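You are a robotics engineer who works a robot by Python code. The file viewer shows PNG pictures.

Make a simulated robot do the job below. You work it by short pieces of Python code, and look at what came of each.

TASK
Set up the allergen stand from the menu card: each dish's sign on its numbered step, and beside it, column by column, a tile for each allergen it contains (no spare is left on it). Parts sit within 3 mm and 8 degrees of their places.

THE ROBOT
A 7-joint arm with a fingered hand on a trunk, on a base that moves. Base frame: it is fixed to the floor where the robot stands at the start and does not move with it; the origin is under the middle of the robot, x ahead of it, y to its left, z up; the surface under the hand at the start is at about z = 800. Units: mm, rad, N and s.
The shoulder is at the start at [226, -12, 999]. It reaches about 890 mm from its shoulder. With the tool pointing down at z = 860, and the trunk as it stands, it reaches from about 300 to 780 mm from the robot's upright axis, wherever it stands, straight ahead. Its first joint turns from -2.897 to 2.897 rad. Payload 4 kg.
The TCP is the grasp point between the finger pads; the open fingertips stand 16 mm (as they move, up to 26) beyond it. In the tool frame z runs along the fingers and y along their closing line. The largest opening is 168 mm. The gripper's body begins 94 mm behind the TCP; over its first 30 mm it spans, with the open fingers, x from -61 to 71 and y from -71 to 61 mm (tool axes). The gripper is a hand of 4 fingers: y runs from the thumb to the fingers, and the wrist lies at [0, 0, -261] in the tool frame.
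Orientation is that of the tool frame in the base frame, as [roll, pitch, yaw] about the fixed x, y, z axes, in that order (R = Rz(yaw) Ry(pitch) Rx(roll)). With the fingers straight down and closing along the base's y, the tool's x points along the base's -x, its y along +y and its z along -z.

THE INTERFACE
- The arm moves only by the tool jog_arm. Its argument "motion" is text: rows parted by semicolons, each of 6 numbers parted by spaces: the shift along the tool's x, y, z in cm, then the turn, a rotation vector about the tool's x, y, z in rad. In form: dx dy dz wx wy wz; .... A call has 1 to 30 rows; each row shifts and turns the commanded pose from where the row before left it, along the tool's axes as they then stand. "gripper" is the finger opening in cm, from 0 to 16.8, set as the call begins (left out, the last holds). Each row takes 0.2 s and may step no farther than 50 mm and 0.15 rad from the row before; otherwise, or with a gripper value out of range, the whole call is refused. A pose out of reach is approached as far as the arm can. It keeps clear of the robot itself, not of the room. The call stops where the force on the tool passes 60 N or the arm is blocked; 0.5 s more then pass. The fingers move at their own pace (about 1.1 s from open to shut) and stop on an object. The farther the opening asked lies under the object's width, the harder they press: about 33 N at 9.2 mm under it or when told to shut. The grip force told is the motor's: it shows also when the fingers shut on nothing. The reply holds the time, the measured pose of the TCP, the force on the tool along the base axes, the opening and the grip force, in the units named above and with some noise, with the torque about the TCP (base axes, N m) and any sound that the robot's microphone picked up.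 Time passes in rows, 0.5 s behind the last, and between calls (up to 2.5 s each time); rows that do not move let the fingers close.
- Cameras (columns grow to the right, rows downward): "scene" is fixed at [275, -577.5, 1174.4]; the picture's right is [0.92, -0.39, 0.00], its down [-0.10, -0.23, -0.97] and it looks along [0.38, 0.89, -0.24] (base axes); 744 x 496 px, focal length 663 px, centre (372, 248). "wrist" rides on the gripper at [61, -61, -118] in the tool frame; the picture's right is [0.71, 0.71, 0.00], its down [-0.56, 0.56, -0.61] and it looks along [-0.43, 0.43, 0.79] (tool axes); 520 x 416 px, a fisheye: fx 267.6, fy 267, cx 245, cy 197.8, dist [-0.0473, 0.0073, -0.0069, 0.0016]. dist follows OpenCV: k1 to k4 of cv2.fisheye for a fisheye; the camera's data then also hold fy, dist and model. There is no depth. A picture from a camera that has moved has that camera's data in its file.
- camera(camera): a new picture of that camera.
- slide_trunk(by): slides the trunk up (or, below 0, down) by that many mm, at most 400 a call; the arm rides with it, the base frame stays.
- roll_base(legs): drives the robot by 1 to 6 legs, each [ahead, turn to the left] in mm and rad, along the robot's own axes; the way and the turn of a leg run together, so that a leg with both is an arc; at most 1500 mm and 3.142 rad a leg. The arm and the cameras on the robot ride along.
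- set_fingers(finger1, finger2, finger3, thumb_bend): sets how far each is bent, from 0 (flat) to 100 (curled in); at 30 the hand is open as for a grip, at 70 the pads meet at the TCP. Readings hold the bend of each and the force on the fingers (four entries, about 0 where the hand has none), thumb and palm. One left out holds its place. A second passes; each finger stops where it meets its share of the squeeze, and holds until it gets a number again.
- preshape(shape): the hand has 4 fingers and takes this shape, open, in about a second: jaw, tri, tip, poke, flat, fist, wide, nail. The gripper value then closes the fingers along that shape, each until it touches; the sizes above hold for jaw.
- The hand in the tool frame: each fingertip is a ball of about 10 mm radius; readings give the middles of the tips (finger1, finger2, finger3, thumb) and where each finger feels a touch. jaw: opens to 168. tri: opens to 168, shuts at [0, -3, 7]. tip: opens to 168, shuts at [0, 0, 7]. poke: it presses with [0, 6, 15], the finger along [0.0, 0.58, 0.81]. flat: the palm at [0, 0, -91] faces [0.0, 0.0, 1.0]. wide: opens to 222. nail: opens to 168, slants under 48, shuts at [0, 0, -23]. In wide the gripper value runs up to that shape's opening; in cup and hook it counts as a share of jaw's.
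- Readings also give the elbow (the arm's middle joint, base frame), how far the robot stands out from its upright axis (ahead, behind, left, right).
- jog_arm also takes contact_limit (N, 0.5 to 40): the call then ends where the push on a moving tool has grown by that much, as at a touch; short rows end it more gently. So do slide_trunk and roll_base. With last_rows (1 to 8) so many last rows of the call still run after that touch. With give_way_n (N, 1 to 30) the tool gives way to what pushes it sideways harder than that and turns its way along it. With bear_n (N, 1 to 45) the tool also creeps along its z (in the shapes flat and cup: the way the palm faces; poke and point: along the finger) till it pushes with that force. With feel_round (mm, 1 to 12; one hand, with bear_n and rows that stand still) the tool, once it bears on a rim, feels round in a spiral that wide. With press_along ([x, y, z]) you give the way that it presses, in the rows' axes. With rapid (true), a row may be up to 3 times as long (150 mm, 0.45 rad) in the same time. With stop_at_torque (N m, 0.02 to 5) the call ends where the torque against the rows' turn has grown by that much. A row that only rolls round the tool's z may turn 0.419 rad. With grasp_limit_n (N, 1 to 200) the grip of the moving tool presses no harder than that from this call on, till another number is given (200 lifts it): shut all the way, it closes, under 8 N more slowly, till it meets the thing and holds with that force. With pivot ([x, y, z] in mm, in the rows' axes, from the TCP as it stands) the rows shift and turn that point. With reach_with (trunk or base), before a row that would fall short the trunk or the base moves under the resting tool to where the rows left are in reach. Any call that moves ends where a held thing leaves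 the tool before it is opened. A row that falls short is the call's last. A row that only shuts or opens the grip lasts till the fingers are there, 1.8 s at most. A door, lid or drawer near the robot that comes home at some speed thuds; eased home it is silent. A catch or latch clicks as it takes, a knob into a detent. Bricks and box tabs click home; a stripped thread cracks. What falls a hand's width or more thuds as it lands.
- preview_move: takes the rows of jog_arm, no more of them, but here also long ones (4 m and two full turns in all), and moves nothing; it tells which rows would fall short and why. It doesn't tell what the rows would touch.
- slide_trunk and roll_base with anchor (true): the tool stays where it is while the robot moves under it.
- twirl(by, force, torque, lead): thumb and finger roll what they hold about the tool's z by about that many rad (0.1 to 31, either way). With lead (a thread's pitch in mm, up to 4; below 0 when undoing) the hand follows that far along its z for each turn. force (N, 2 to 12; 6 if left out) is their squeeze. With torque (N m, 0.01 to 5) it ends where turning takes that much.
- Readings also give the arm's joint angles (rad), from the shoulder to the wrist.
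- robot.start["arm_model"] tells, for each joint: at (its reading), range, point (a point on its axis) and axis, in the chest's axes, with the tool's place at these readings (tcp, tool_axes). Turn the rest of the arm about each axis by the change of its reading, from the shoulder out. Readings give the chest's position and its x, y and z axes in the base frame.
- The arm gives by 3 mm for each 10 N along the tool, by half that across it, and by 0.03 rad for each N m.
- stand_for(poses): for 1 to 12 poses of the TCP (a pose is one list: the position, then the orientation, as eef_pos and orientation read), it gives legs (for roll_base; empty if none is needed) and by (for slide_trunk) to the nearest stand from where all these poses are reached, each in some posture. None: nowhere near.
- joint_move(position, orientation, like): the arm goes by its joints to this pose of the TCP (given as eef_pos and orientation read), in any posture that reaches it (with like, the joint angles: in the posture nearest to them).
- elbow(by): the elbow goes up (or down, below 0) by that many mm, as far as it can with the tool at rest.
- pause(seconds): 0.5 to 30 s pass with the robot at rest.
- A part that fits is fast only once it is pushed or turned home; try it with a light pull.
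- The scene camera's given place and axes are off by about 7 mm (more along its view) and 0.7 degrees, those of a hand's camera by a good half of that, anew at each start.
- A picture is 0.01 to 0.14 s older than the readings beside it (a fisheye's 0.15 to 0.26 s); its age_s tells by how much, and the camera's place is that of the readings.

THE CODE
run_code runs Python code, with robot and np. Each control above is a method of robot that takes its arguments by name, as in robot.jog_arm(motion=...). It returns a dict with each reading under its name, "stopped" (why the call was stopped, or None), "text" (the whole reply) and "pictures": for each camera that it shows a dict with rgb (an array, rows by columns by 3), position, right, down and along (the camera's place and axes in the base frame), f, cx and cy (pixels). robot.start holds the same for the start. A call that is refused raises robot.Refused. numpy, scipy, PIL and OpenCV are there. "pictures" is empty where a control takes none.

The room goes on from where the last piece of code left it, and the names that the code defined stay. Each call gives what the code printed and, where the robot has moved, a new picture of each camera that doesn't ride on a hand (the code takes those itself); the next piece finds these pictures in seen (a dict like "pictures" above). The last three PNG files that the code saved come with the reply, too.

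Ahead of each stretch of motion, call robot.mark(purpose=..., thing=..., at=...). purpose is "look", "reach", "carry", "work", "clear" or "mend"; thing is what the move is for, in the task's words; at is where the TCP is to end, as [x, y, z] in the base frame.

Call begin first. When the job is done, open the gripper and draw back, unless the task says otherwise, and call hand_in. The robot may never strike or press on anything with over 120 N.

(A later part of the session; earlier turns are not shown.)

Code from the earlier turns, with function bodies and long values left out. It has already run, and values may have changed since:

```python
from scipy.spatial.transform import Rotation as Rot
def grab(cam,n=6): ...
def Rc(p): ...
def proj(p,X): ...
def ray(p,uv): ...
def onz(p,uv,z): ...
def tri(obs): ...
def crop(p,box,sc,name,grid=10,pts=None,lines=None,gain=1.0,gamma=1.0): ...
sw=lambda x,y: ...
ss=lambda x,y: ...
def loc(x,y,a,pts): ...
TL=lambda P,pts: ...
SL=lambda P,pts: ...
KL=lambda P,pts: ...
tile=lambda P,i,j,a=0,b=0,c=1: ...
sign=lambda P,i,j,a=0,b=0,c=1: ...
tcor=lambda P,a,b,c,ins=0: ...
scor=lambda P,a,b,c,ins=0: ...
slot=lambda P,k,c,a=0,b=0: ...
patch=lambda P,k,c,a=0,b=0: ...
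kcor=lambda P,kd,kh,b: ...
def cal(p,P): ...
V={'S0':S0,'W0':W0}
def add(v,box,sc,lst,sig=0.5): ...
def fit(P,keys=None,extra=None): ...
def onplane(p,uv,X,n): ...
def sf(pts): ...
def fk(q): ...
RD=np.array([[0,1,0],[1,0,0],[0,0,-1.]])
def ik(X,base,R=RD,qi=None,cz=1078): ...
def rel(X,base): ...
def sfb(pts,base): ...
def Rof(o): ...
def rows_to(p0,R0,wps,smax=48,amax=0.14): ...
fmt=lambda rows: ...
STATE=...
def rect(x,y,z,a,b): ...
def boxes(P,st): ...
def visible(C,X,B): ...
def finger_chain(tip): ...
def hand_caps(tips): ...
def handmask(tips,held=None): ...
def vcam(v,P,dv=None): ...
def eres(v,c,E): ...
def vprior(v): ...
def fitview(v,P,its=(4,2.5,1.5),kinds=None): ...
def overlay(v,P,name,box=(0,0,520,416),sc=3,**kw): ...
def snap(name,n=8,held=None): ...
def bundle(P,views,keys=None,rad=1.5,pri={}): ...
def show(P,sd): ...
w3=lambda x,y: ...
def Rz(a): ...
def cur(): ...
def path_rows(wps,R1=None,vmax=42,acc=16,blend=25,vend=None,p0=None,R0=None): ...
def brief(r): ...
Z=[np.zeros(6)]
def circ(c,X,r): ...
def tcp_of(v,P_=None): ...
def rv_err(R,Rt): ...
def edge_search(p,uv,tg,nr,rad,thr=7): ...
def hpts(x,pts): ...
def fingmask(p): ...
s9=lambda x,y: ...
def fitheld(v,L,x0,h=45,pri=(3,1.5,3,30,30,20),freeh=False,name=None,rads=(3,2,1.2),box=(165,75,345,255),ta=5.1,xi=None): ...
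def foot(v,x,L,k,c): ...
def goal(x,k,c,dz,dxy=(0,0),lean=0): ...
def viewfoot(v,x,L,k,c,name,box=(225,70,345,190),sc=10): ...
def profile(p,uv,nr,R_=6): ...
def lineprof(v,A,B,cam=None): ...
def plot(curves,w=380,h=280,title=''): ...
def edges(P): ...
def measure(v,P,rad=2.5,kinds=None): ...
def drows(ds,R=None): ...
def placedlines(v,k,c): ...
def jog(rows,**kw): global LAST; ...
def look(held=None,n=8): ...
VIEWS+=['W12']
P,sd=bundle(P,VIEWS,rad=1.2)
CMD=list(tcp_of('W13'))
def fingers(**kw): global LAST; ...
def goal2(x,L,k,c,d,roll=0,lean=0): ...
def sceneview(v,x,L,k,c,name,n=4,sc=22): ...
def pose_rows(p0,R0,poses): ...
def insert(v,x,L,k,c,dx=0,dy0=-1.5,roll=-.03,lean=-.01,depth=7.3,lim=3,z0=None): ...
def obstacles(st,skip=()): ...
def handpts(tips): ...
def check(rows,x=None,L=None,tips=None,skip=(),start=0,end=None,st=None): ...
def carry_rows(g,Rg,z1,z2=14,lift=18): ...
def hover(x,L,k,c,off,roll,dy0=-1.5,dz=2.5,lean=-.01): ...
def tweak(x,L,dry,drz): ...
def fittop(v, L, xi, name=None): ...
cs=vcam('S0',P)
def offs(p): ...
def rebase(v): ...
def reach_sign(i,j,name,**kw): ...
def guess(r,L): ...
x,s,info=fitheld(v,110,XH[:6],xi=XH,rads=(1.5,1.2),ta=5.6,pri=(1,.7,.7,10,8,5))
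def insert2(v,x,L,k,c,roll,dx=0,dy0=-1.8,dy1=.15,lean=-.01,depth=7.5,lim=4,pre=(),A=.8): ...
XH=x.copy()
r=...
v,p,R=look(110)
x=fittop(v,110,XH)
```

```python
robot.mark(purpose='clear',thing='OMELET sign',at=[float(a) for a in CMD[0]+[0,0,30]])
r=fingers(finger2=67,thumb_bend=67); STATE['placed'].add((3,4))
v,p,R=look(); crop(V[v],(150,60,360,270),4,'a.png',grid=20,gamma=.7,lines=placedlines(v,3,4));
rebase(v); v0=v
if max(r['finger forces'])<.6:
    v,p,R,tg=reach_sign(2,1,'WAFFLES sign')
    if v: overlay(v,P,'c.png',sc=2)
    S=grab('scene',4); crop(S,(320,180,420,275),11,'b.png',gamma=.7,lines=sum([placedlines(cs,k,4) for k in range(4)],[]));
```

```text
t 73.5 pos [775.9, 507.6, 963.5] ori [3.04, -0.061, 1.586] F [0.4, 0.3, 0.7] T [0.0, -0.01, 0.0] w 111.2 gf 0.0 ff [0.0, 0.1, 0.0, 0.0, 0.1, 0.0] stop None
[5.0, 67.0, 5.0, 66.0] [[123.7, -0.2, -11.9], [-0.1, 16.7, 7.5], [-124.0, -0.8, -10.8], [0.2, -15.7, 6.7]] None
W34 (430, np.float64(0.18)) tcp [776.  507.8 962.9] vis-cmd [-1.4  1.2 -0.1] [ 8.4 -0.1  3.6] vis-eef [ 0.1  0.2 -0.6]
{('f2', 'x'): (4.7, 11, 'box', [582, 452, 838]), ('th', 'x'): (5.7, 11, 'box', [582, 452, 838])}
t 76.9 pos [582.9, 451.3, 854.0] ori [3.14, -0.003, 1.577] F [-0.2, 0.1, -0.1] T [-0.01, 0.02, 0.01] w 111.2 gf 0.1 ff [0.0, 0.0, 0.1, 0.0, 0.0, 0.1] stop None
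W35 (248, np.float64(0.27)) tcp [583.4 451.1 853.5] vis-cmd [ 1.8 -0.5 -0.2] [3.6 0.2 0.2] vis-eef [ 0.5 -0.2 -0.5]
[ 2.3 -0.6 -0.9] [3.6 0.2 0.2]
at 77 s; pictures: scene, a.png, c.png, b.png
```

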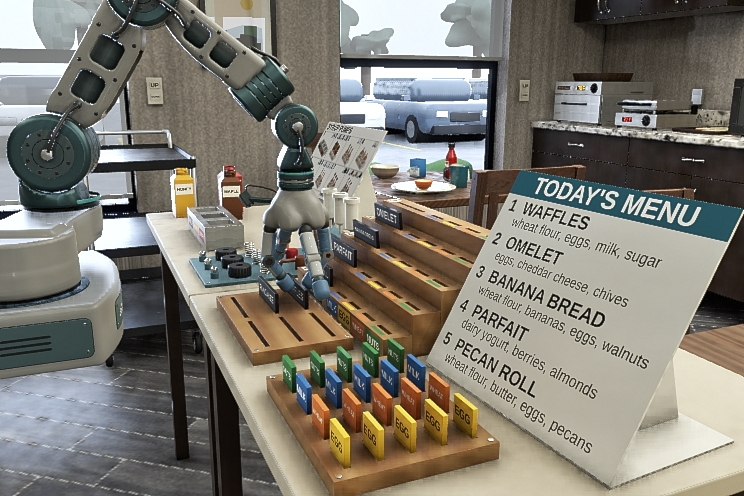

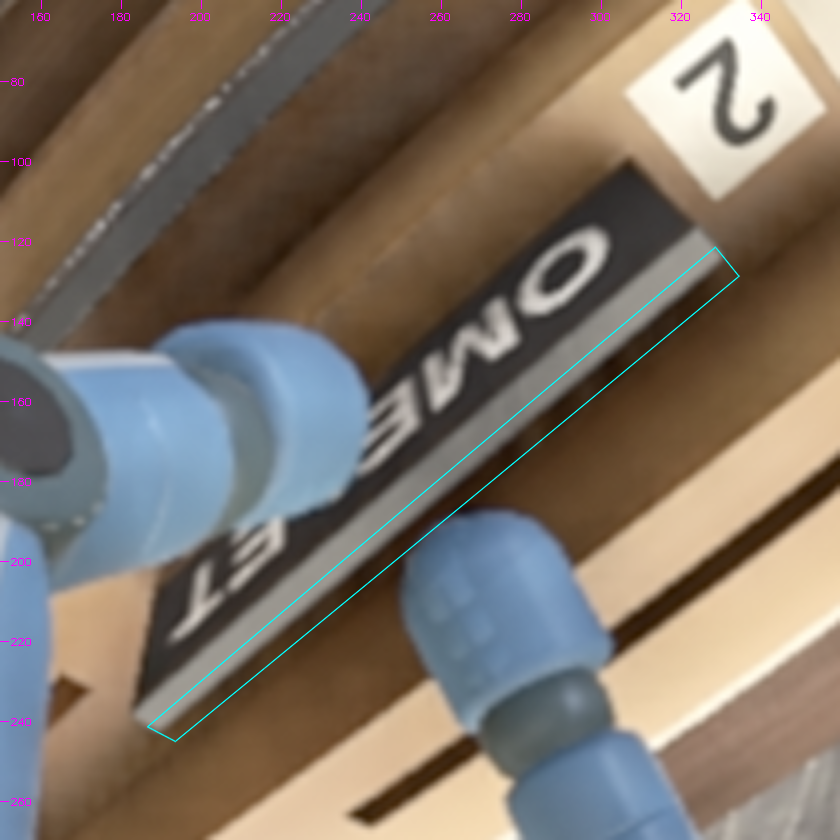

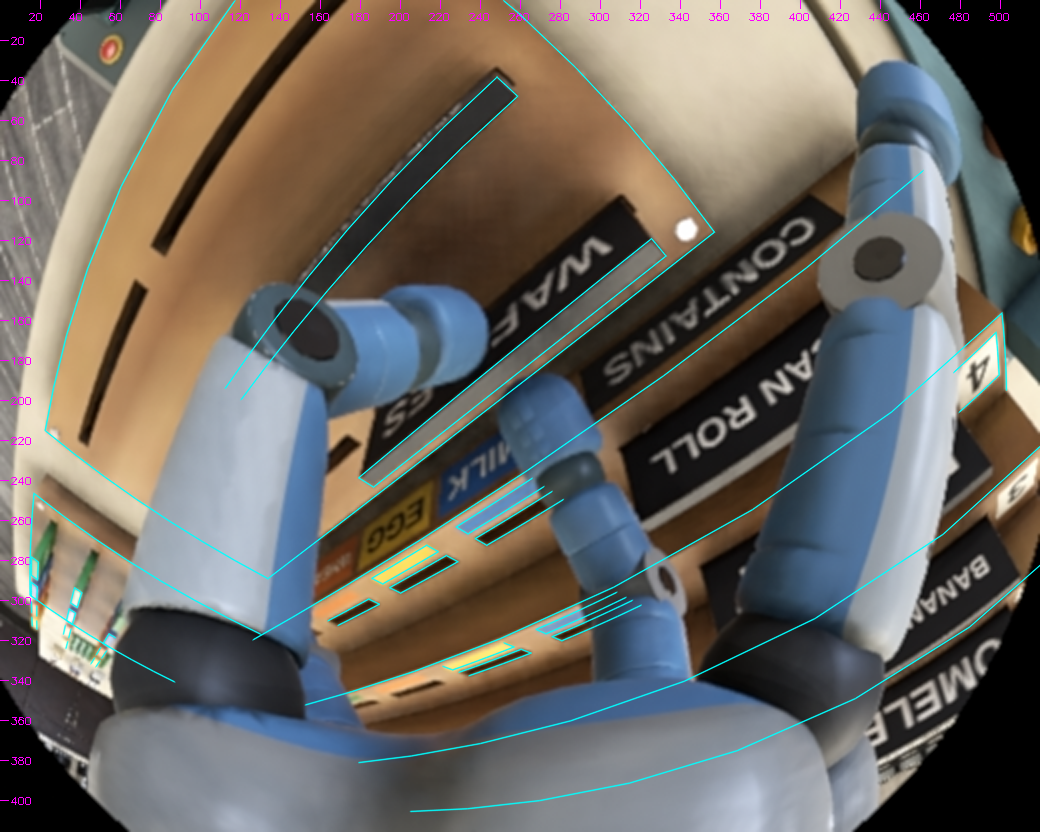

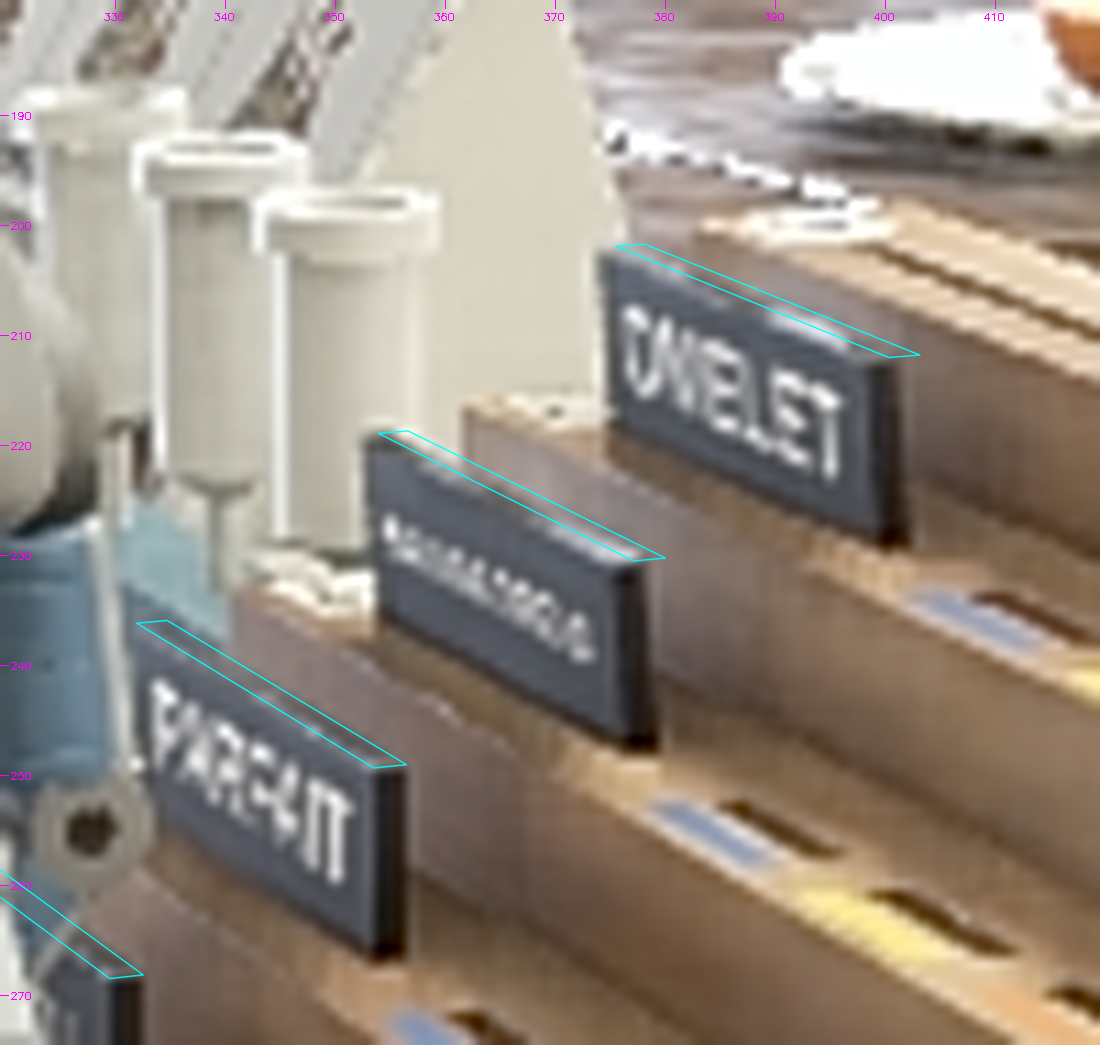

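```python
def offs(p): return np.array([np.interp(p[0],[480,582,685,735,830],[-1.0,-.4,.5,1.0,.8]),np.interp(p[0],[480,582,735],[1.2,.1,-.3]),np.interp(p[0],[480,582,685],[-.6,.7,.7])])
rebase(v)
jog(drows([(-1.8,.4,.3)]))
r=fingers(finger2=74,thumb_bend=71.5)
STATE['signs'].discard((2,1))
v,p,R=look(110); print(np.round(p-tg,1))
XH=guess(r,110); XH[1]+=.6; print(XH)
g,Rg=goal2(XH,110,4,4,(0,-1.5,26),roll=-.02,lean=0)
a,rows=carry_rows(g-offs(g),Rg,955); print(len(rows),check(rows,XH,110,start=len(a)+1)); print(robot.preview_move(motion=fmt(rows))['text'])
```

```text
t 77.5 pos [582.5, 451.7, 856.3] ori [3.14, -0.003, 1.577] F [-0.6, 0.0, -0.3] T [0.01, -0.02, 0.02] w 111.2 gf 0.0 ff [0.0, 0.0, 0.0, 0.1, 0.0, 0.1] stop None
t 78.8 pos [582.4, 451.8, 856.2] ori [3.14, -0.003, 1.577] F [-0.1, 0.8, -1.0] T [-0.02, 0.01, 0.0] w 110.2 gf 15.5 ff [0.0, 15.6, 0.1, 0.0, 15.6, 0.0] stop None
[5.0, 70.0, 5.0, 71.0] [[123.7, -0.2, -11.9], [-0.2, 10.6, 6.5], [-124.0, -0.8, -10.8], [-0.4, -8.9, 5.5]] [None, [-0.2, 4.4, 4.8], None, [-0.2, -2.2, 5.8]]
W36 (213, np.float64(0.27)) tcp [581.9 451.8 853.9] vis-cmd [-0.1  0.5  0.8] [-0.1  1.1 -2.7] vis-eef [-0.5  0.  -2.3]
[ 0.8  0.2 -0.5]
[ 0.          2.65       -0.5        82.10526316  0.          0.
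 45.          5.6       ]
14 {('held', 'x'): (18.6, 11, 'box', [780, 509, 943])}
every row is in reach
fingertips at the last pose, as now bent (base frame): [[821.0, 632.0, 1039.0], [832.0, 508.0, 1024.0], [821.0, 384.0, 1044.0], [813.0, 508.0, 1023.0]]
at 79 s; pictures: scene
```

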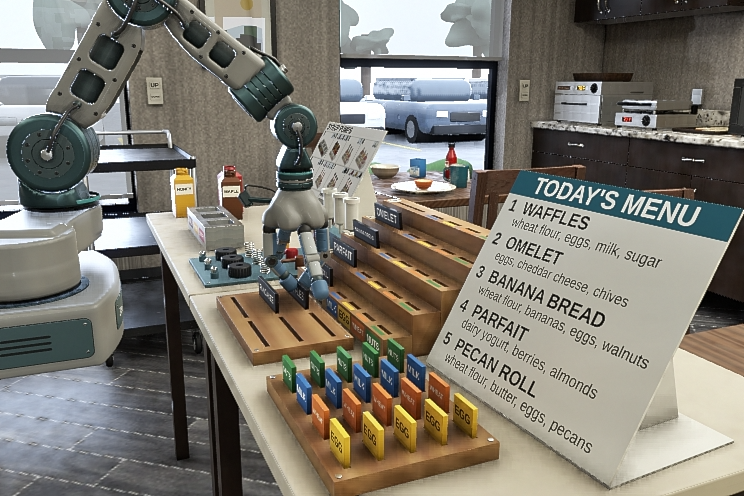

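```python
robot.mark(purpose='carry',thing='WAFFLES sign',at=[float(x) for x in goal(XH,4,4,-9)[0]])
r=jog(rows); print(r['fingertips'],r['joint angles'],r['chest position'])
v,p,R=look(110)
x,s,info=fitheld(v,110,XH[:6],rads=(4,3,2,1.2),ta=5.6,name='a.png',pri=(3,1.5,3,40,10,5)); print(np.round(x,2).tolist(),info); print(np.round(foot(v,x,110,4,4),2).tolist())
overlay(v,P,'b.png',sc=2.5);
```

```text
t 83.2 pos [821.7, 508.5, 1028.4] ori [3.058, 0.019, 1.569] F [-0.2, 0.6, -0.1] T [-0.01, 0.04, -0.03] w 109.9 gf 14.5 ff [0.1, 14.9, 0.0, 0.0, 14.9, 0.1] stop None
[[123.7, -0.2, -11.9], [0.6, 10.8, 6.0], [-124.0, -0.8, -10.8], [-0.3, -7.6, 4.8]] [-0.408, 0.124, 0.695, 0.894, 0.4, 1.47, -0.124] [120.0, 348.3, 1078.8]
W37 (451, np.float64(0.18)) tcp [ 822.1  507.9 1027.1] vis-cmd [ 0.2 -0.9 -0.2] [ 3.   3.  -6.6] vis-eef [ 0.4 -0.6 -1.3]
[-0.01, 2.94, -1.19, 72.12, -3.51, 0.95, 45.0, 5.35] [(0, 77, -0.03), (1, 67, 0.01), (2, 5, 0.03), (3, 3, 0.07), (4, 10, 0.06), (5, 18, 0.29), (6, 38, -0.01)]
[[-0.53, -57.09, 28.04], [0.31, 52.88, 25.79], [-0.42, -1.18, 71.9]]
at 83 s; pictures: scene, a.png, b.png
```

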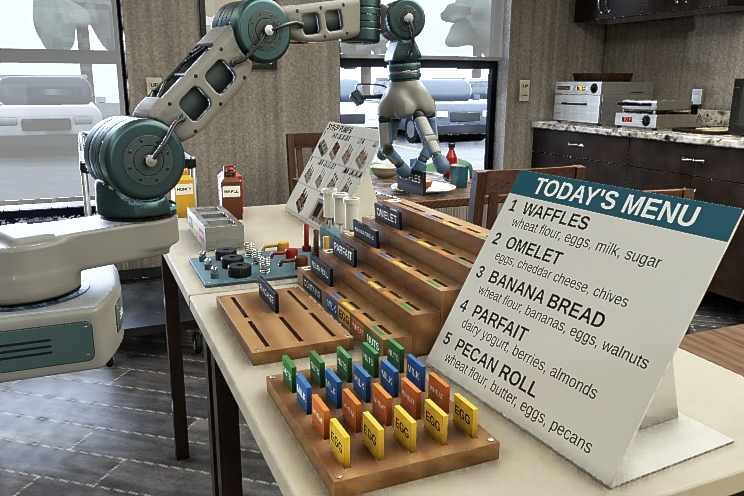

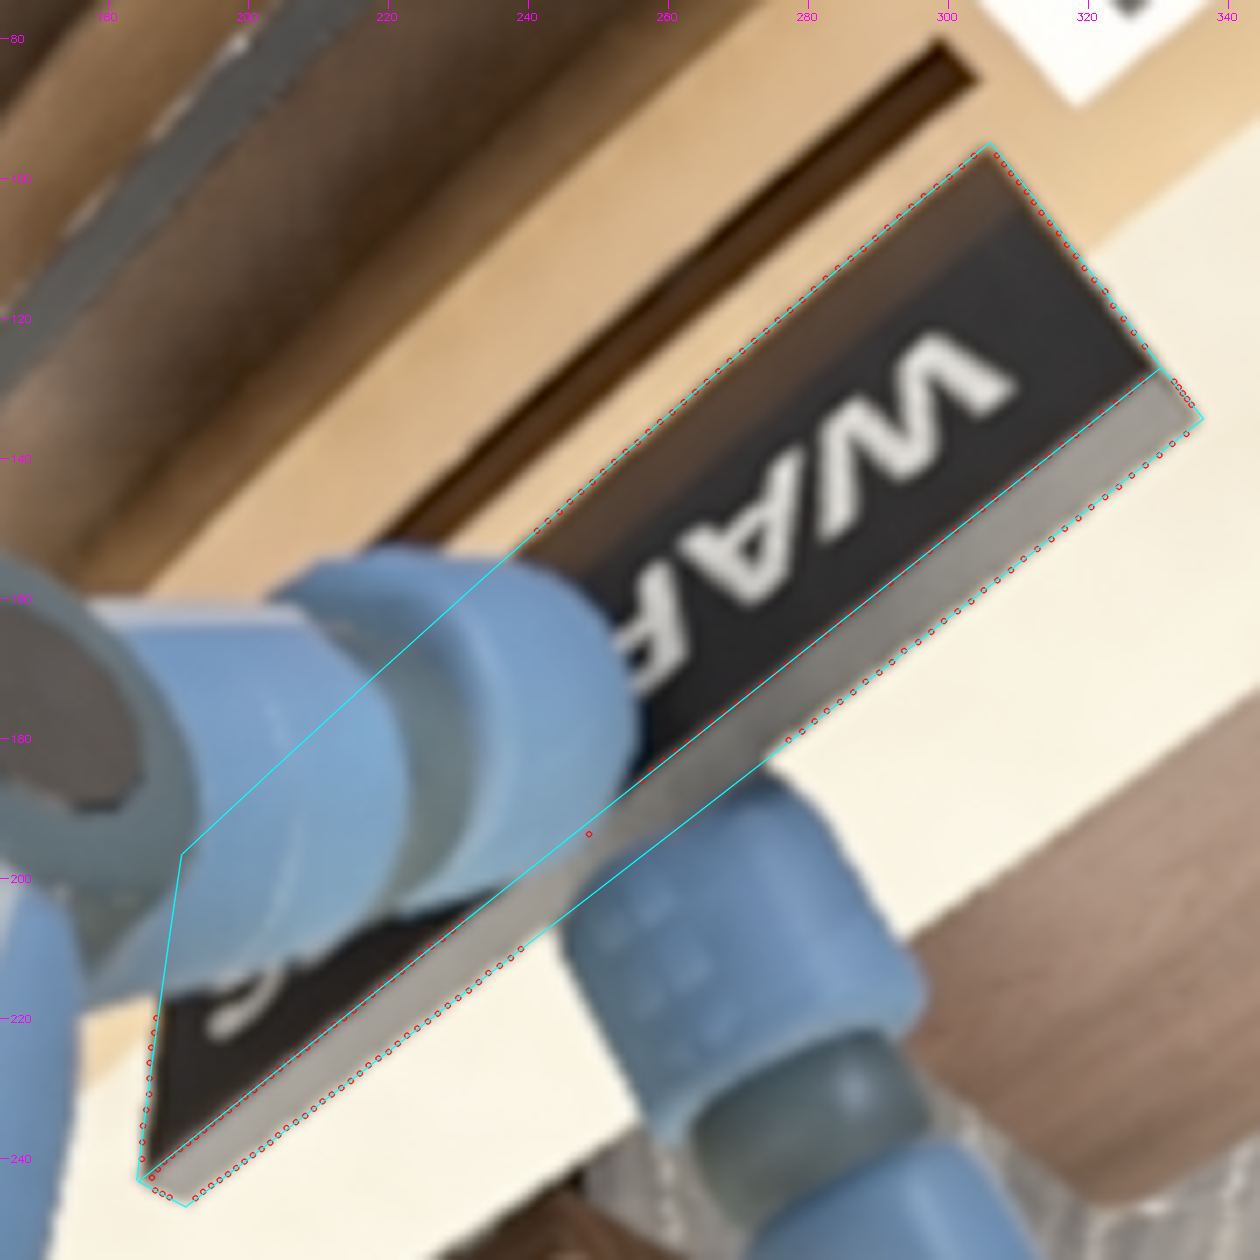

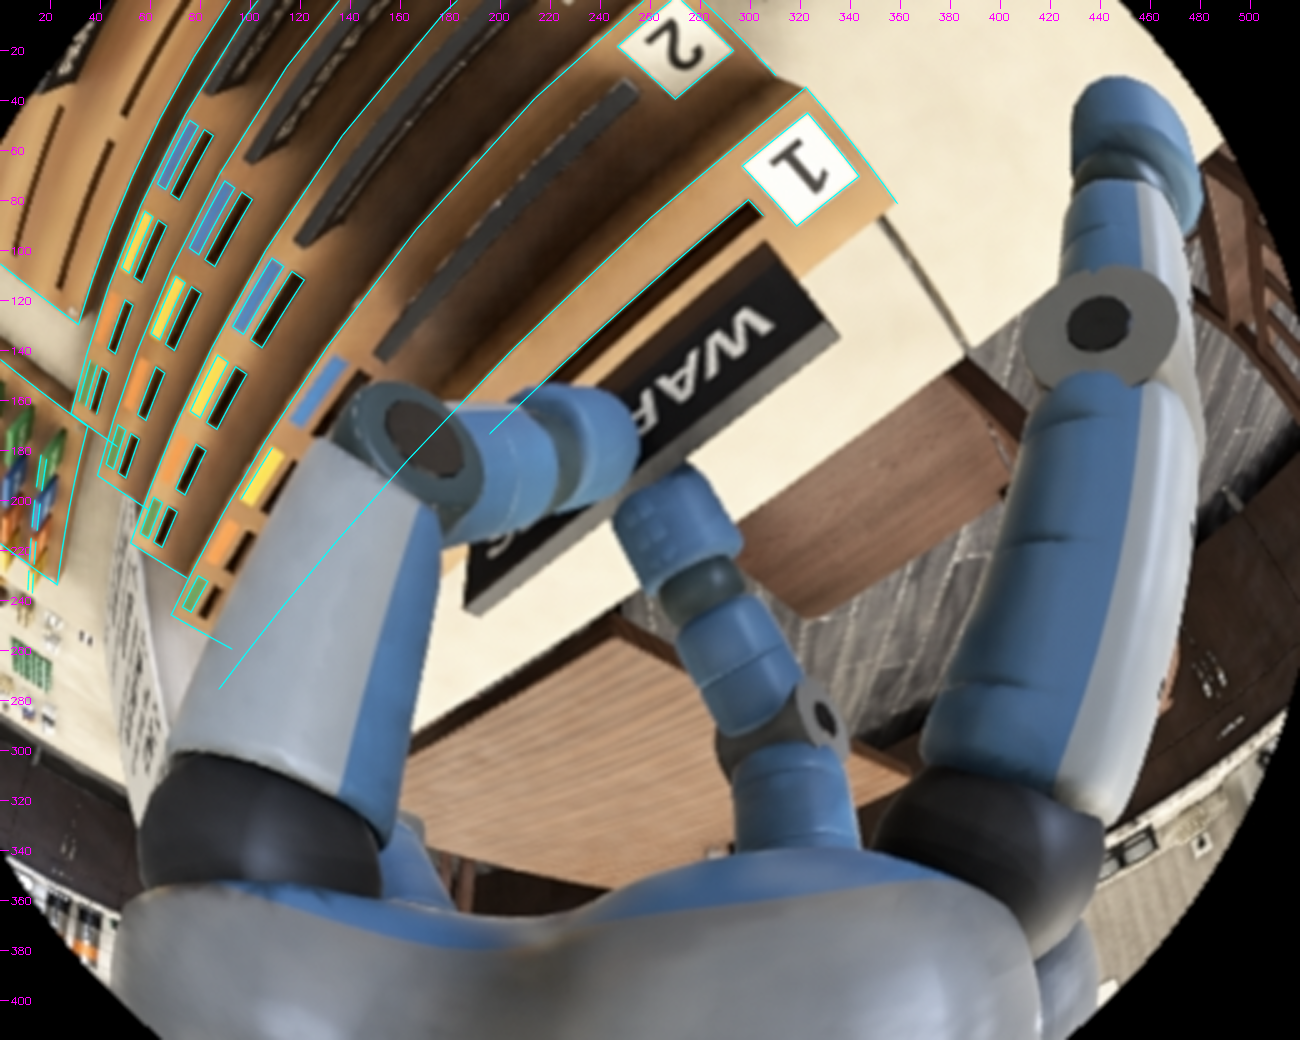

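```python
XH=x.copy(); XH[0]-=0.1
r=hover(XH,110,4,4,np.array([.4,-1.0,.3]),-.025,dy0=-.8,lean=0); print(r['fingertips'])
v,p,R=look(110); print(np.round(foot(v,XH,110,4,4),2).tolist())
x,s,info=fitheld(v,110,XH[:6],xi=XH,rads=(1.5,1.2),ta=5.6,pri=(1,.7,.7,10,8,5)); print(np.round(x,2).tolist(),info); print(np.round(foot(v,x,110,4,4),2).tolist())
viewfoot(v,XH,110,4,4,'a.png',box=(240,70,335,165),sc=8); S=sceneview(v,XH,110,4,4,'b.png',sc=18)
```

```text
{}
t 84.4 pos [822.7, 510.3, 1005.1] ori [3.07, 0.024, 1.571] F [-0.6, 0.6, -0.5] T [0.01, 0.0, 0.0] w 109.9 gf 14.7 ff [0.0, 14.8, 0.0, 0.1, 14.8, 0.1] stop None
[[123.7, -0.2, -11.9], [0.6, 10.8, 6.0], [-124.0, -0.8, -10.8], [-0.3, -7.6, 4.8]]
W38 (439, np.float64(0.18)) tcp [ 822.7  510.1 1003.8] vis-cmd [ 0.6 -0.4  0.1] [-4.4  3.4 -6.5] vis-eef [-0.  -0.2 -1.3]
[[-0.32, -55.33, 5.25], [0.38, 54.62, 2.01], [0.19, 0.97, 48.61]]
[-0.01, 2.99, -1.19, 78.8, -4.43, 1.52, 45.0, 5.41] [(0, 76, -0.01), (1, 67, 0.0), (2, 5, 0.03), (3, 3, -0.01), (4, 10, -0.01), (5, 18, 0.41), (6, 38, -0.0)]
[[-0.6, -55.27, 5.3], [0.17, 54.68, 1.97], [0.25, 1.07, 48.61]]
at 84 s; pictures: scene, a.png, b.png
```

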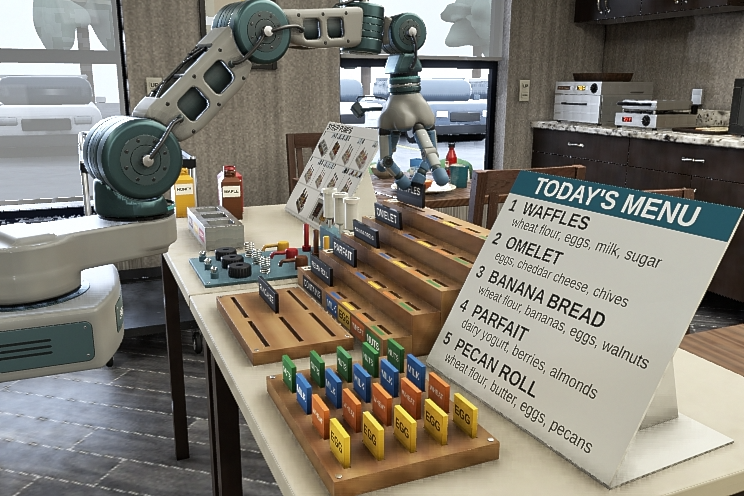

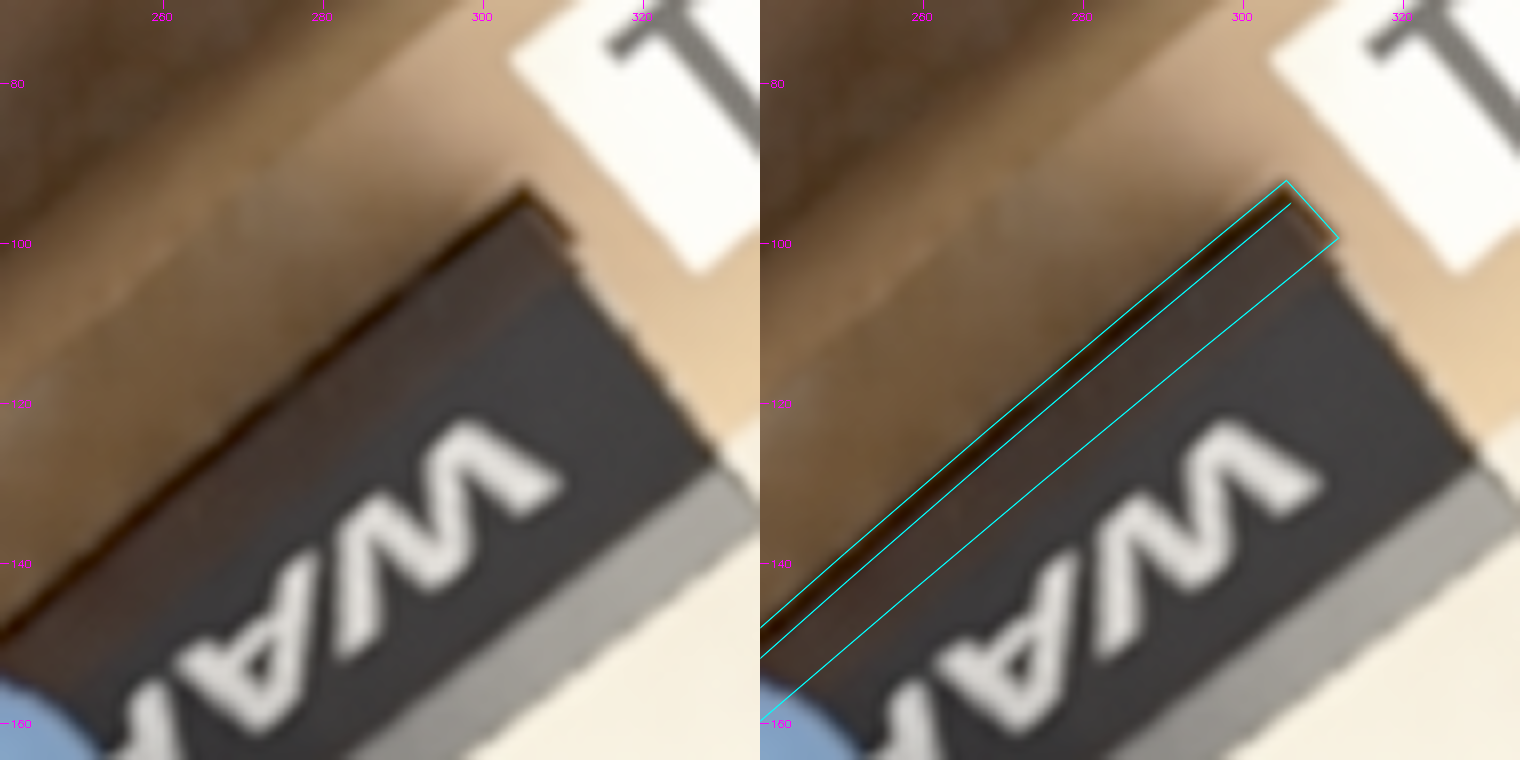

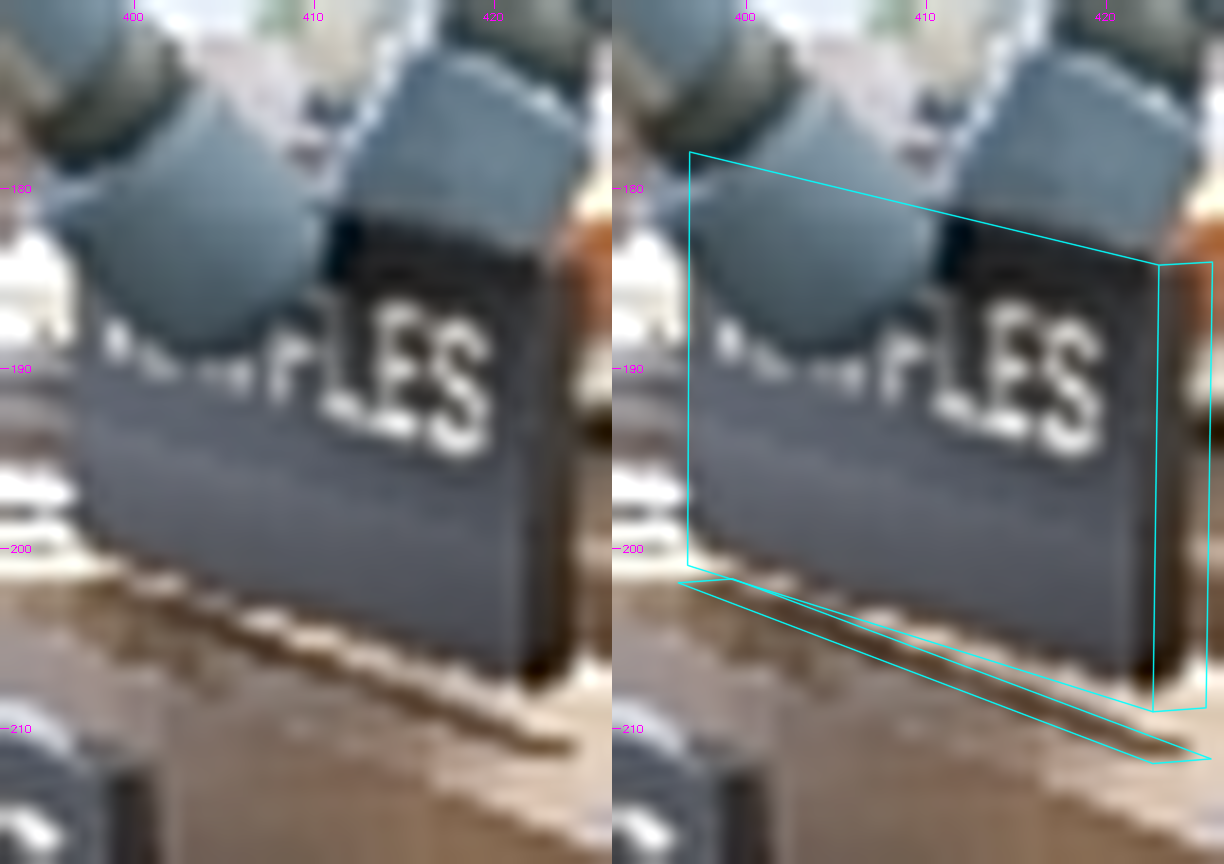

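```python
def insert3(v,x,L,k,c,roll,dx=0,dy=0,lean=0,depth=8.5,lim=4,pre=(),A=.6,B=.45,n=8,dz=.7,z0=.3,roll1=None):
    p,R=tcp_of(v); seq=list(pre)
    for i in range(n):
        a=np.pi/2*i; seq.append(((dx+A*np.sin(a),dy-B*np.cos(a),z0-dz*i),roll))
    zl=z0-dz*(n-1); r1=roll if roll1 is None else roll1
    seq+=[((dx,dy,(zl-depth)/2),(roll+r1)/2),((dx,dy,-depth),r1)]
    return jog(pose_rows(p,R,[goal2(x,L,k,c,d,ro,lean) for d,ro in seq]),contact_limit=lim)
r=insert3(v,XH,110,4,4,-.028,dx=.1,dy=-.1,depth=10,roll1=-.015)
v,p,R=look(110); print(np.round(foot(v,XH,110,4,4),2).tolist(),r['fingertips'])
x=fittop(v,110,XH); print(np.round(x,2).tolist()); print(np.round(foot(v,x,110,4,4),2).tolist())
S=sceneview(v,x,110,4,4,'b.png',sc=16)
```

```text
t 87.0 pos [823.7, 510.0, 998.1] ori [3.061, 0.017, 1.575] F [0.5, -2.7, 1.8] T [-0.01, -0.02, 0.01] w 109.9 gf 15.0 ff [0.0, 15.4, 0.0, 0.0, 14.9, 0.0] stop stopped in row 10: the force on the tool changed by as much as was asked; the commanded pose now lies on the row's line, as far along as the tool got
W39 (445, np.float64(0.19)) tcp [822.5 510.  997.4] vis-cmd [-1.2  0.  -0.7] [1.8 1.9 0.6] vis-eef [-1.2  0.  -0.7]
[[0.27, -54.94, -1.69], [0.31, 55.04, -3.74], [-0.0, 0.89, 42.27]] [[123.7, -0.2, -11.9], [0.6, 10.8, 6.0], [-124.0, -0.8, -10.8], [0.3, -7.1, 4.8]]
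[-0.17, 3.4, -0.9, 100.75, 19.65, 1.89, 45.0, 5.6]
[[-0.55, -53.97, -3.22], [-0.49, 56.03, -2.72], [0.48, 0.83, 42.02]]
at 87 s; pictures: scene, b.png
```

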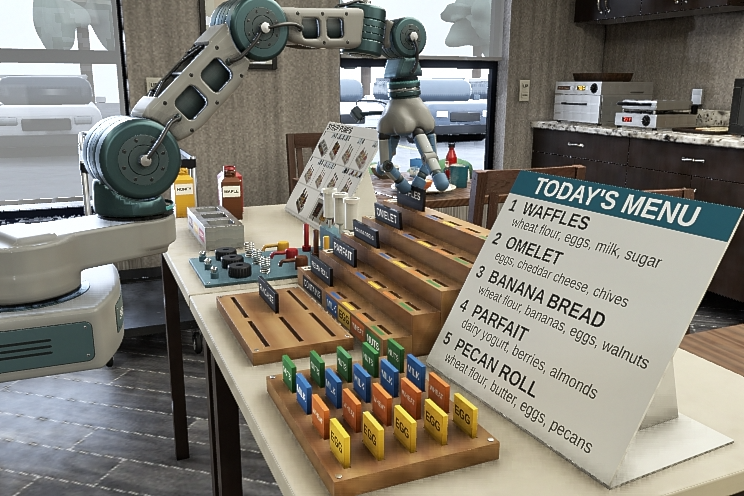

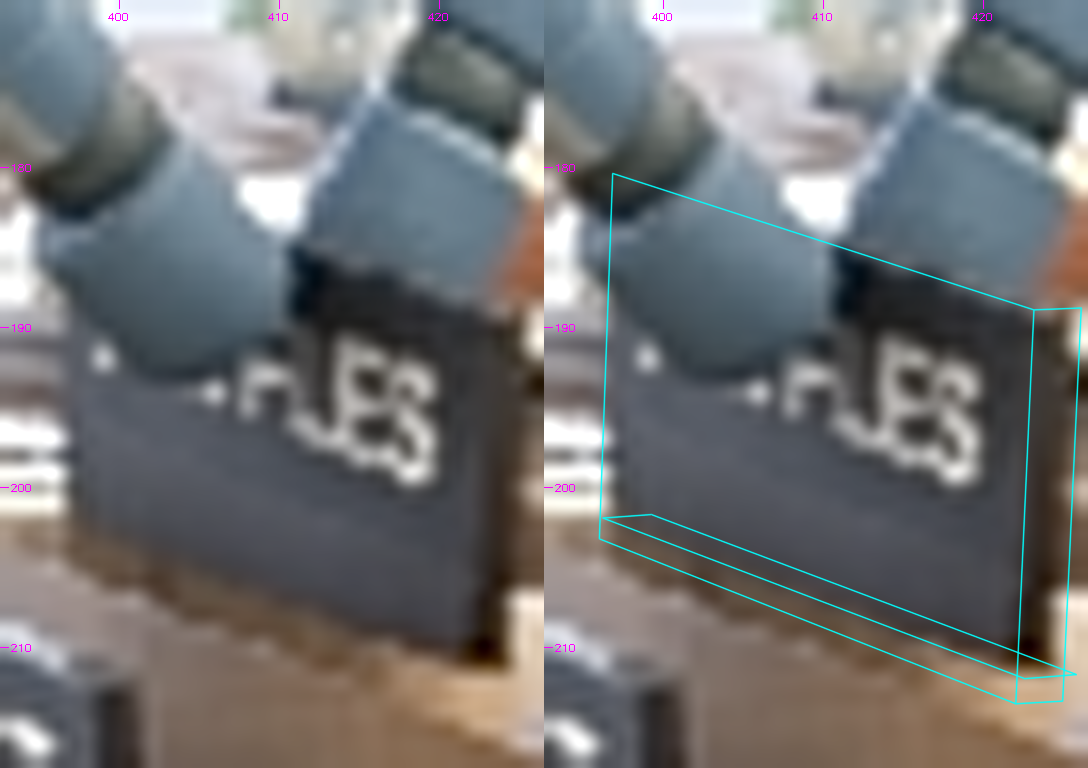

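```python
r=jog(drows([(0,-1.0,.3),(0,-.2,-1.5),(0,0,-2.5),(0,0,-3)]),contact_limit=5)
v,p,R=look(110); XH=x.copy(); print(np.round(foot(v,XH,110,4,4),2).tolist(),r['fingertips'])
x=fittop(v,110,XH); print(np.round(x,2).tolist()); print(np.round(foot(v,x,110,4,4),2).tolist())
```

```text
t 88.4 pos [822.6, 507.6, 992.3] ori [3.059, 0.014, 1.57] F [-0.9, -5.2, 4.0] T [0.09, 0.01, 0.01] w 109.9 gf 16.2 ff [0.1, 15.6, 0.0, 0.0, 16.0, 0.1] stop None
W40 (442, np.float64(0.2)) tcp [822.5 507.  991.9] vis-cmd [-1.2 -1.8  0.5] [ 3.   0.7 -1.8] vis-eef [-0.1 -0.6 -0.4]
[[-0.66, -56.94, -8.87], [-0.34, 53.06, -8.24], [0.44, -2.2, 36.44]] [[123.7, -0.2, -11.9], [0.6, 10.8, 6.0], [-124.0, -0.8, -10.8], [0.3, -7.1, 4.8]]
[-0.73, 3.76, -1.25, 114.52, 104.59, 3.94, 45.0, 5.6]
[[-0.96, -53.45, -12.94], [-0.61, 56.09, -2.98], [0.77, -2.76, 36.82]]
at 88 s; pictures: scene
```

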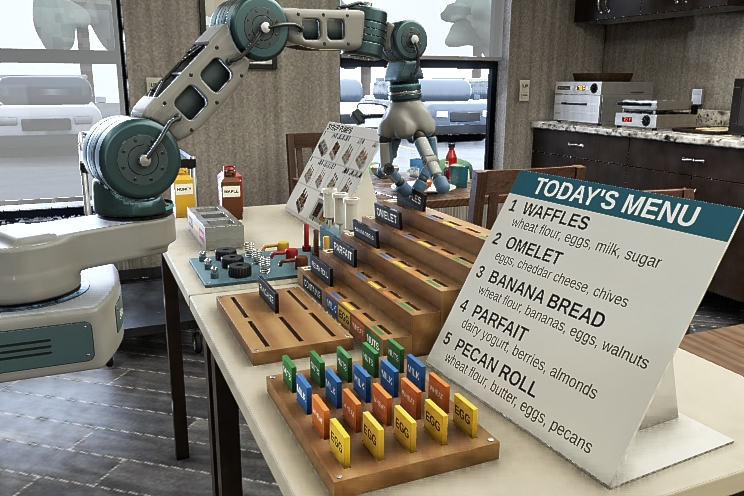

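```python
robot.mark(purpose='clear',thing='WAFFLES sign',at=[float(a) for a in CMD[0]+[0,0,30]])
r=fingers(finger2=68,thumb_bend=67); STATE['placed'].add((4,4))
v,p,R=look(); crop(V[v],(150,60,360,270),4,'a.png',grid=20,gamma=.7,lines=placedlines(v,4,4));
rebase(v)
S=grab('scene',4); crop(S,(340,160,440,255),11,'b.png',gamma=.7,lines=sum([placedlines(cs,k,4) for k in range(5)],[]));
```

```text
t 89.5 pos [821.7, 509.4, 990.1] ori [3.063, 0.017, 1.576] F [0.2, -0.6, 1.5] T [0.0, 0.0, 0.02] w 111.2 gf 0.1 ff [0.0, 0.0, 0.0, 0.0, 0.1, 0.0] stop None
[5.0, 68.0, 5.0, 66.0] [[123.7, -0.2, -11.9], [-0.1, 13.6, 7.6], [-124.0, -0.8, -10.8], [-0.4, -17.3, 6.4]] None
W41 (419, np.float64(0.19)) tcp [822.4 510.3 989.8] vis-cmd [-1.3  1.5 -1.6] [1.2 1.9 2. ] vis-eef [ 0.7  0.9 -0.3]
at 89 s; pictures: scene, a.png, b.png
```

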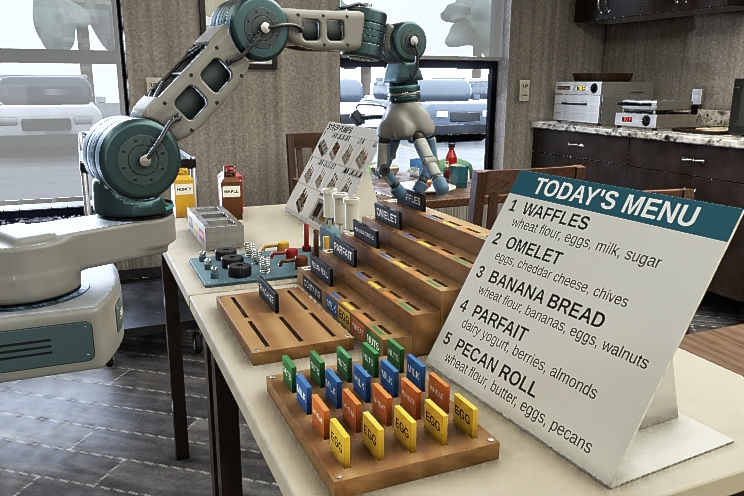

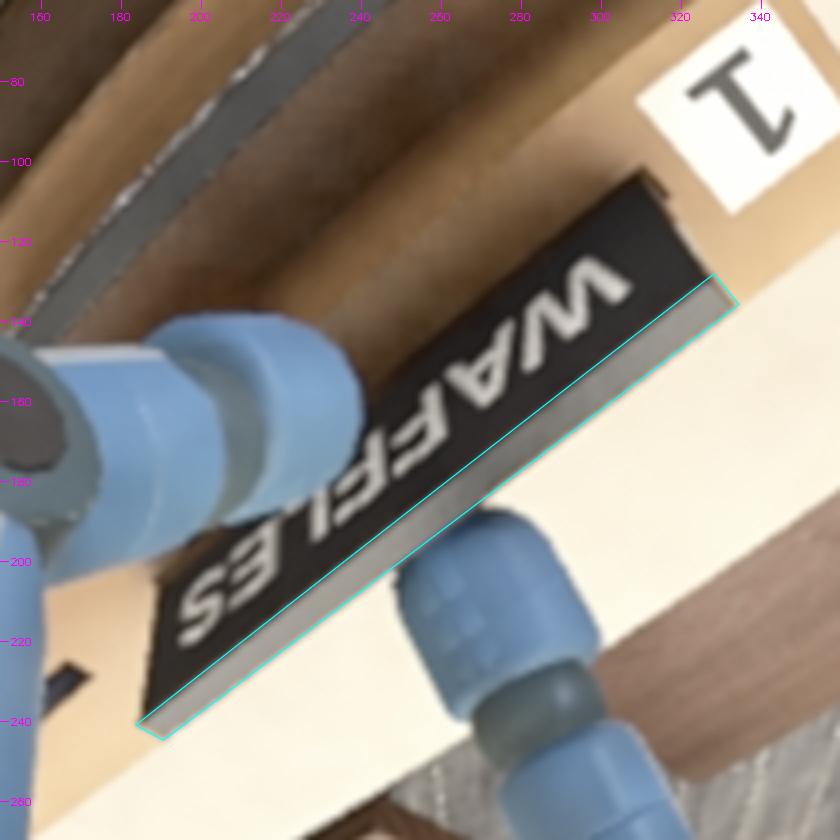

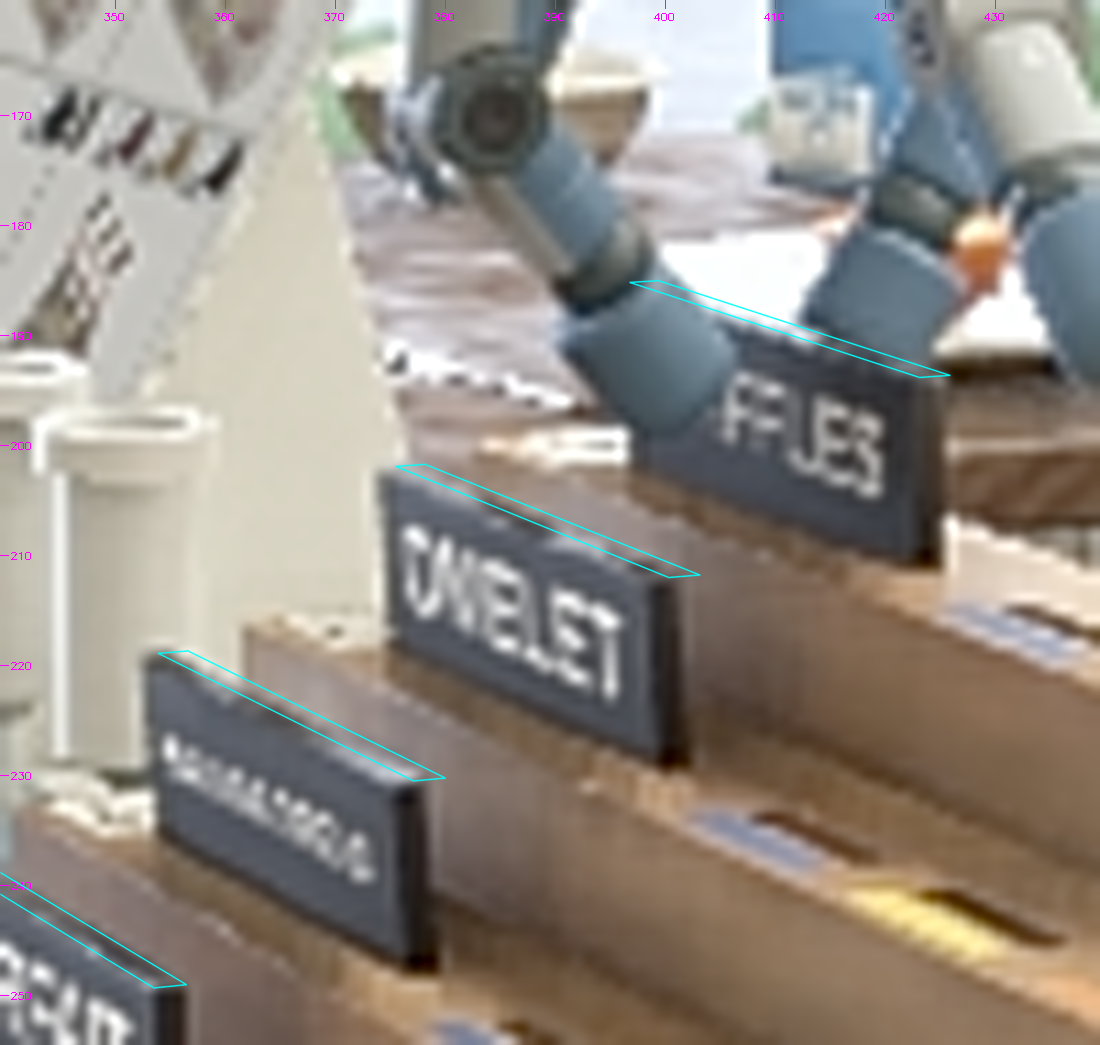

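```python
VIEWS+=['W20','W22','W37']
P,sd=bundle(P,VIEWS,rad=1.2); show(P,sd); fitview(v,P,(1.2,)); rebase(v); cs=vcam('S0',P)
NAMES={0:'EGG',1:'WHEAT',2:'MILK',3:'NUTS'}; COL={0:2,1:1,2:3,3:0}
XP=np.array([0,2.8,-.3,75,0,0,45,5.6])
def pickpose(i,j):
    Rg=Rz(P['ta'])@RD@Rot.from_rotvec(XP[3:6]/1000).as_matrix().T
    return tile(P,i,j)-Rg@XP[:3],Rg
def reach_rows(c,Rg,zc=52):
    p,R=CMD; up=p+[-1,0,12]; top=p+[-6,0,40]
    a=path_rows([up],R,p0=p,R0=R,vmax=8,acc=8); b=path_rows([top,c+[0,0,zc],c+[0,0,17]],Rg,p0=up,R0=R,blend=[18,24],vmax=46)
    return a,b
tg,Rg=pickpose(0,2); c=tg-offs(tg); a,b=reach_rows(c,Rg)
print(len(a+b),check(a+b,start=len(a)+1)); print(robot.preview_move(motion=fmt(a+b+drows([(0,0,-17)],Rg)))['text'])
```

```text
zt=802.43±2.2, tx=548.90±1.1, ty=48.06±0.9, ta=0.0055±0.0021, th=19.16±0.4, TLx=91.90±0.2, TLy=125.03±0.2, ins=6.97±0.2, px=36.00±0.1, py=57.98±0.1, t=5.87±0.2, w=40.04±0.3, e=33.03±0.2, sx=532.30±1.0, sy=387.64±0.9, sa=0.0052±0.0020, sh=19.03±0.4, SLx=74.96±0.1, SLy=134.89±0.2, spx=49.99±0.1, spy=127.81±0.5, st=5.89±0.1, sw=110.07±0.5, se=33.02±0.2, kx=628.64±1.0, ky=193.49±0.9, ka=0.0043±0.0020, D=44.99±0.1, H=30.03±0.0, H0=34.29±0.4, W=404.86±0.5, ds=18.07±0.1, slw=6.62±0.1, c0=35.89±0.3, cp=58.00±0.1, sll=40.61±0.3, g0=315.03±0.4, gl=110.97±0.4, dp=7.24±0.1, pw=6.75±0.1, pl=39.97±0.3, s0=4.86±2.1, s1=-6.26±2.2, s2=-18.32±1.4, s3=1.56±0.6, s4=5.83±1.9, s5=-4.24±0.9, w0=-0.34±0.9, w1=-2.09±1.4, w2=5.68±1.9, w3=-5.58±1.1, w4=0.19±1.6, w5=1.14±1.7, lx=18.19±0.1, ly=388.02±0.4, la=12.20±0.1, lb=12.19±0.1
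19 {('f2', 'x'): (4.0, 18, 'box', [477, 77, 838]), ('th', 'x'): (8.2, 18, 'box', [477, 77, 838]), ('f3', 'x'): (17.7, 18, 'box', [477, -39, 838])}
every row is in reach
fingertips at the last pose, as now bent (base frame): [[472.0, 198.0, 870.0], [488.0, 74.0, 852.0], [473.0, -50.0, 870.0], [457.0, 74.0, 850.0]]
at 89 s; pictures: scene
```

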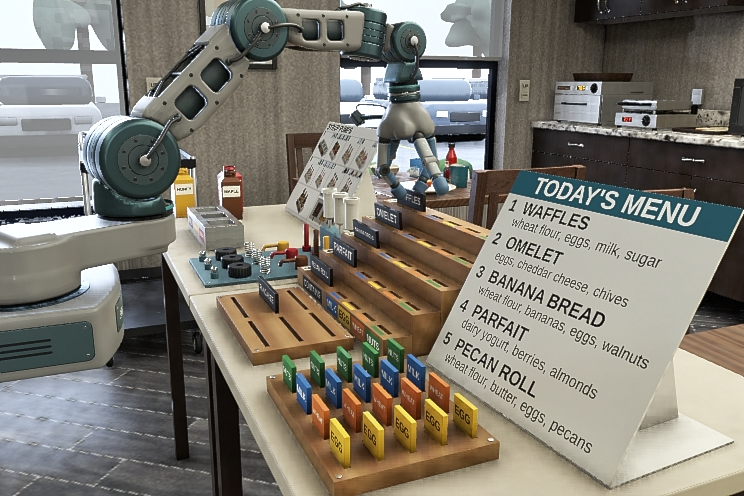

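```python
robot.mark(purpose='reach',thing='MILK tile',at=[float(x) for x in tg])
a,b=reach_rows(c+[0,0,3],Rg)
r=jog(a+b+Z+Z); v,p,R=look(); print(np.round(p-tg,1),rv_err(R,Rg),r['joint angles']); overlay(v,P,'a.png');
```

```text
t 93.7 pos [473.6, 75.6, 878.2] ori [3.064, 0.002, 1.571] F [-0.2, 0.5, 0.7] T [0.0, 0.02, 0.02] w 111.1 gf 0.0 ff [0.0, 0.1, 0.1, 0.0, 0.0, 0.0] stop None
W42 (287, np.float64(0.17)) tcp [474.3  75.7 876.7] vis-cmd [-0.7  0.3  2. ] [ 1.6 -2.3 -1.6] vis-eef [ 0.7  0.1 -1.5]
[ 0.3 -0.9 22.6] [ 1.6 -2.3 -1.6] [0.253, 0.869, 0.047, 2.417, -0.086, 0.642, -1.084]
at 94 s; pictures: scene, a.png
```

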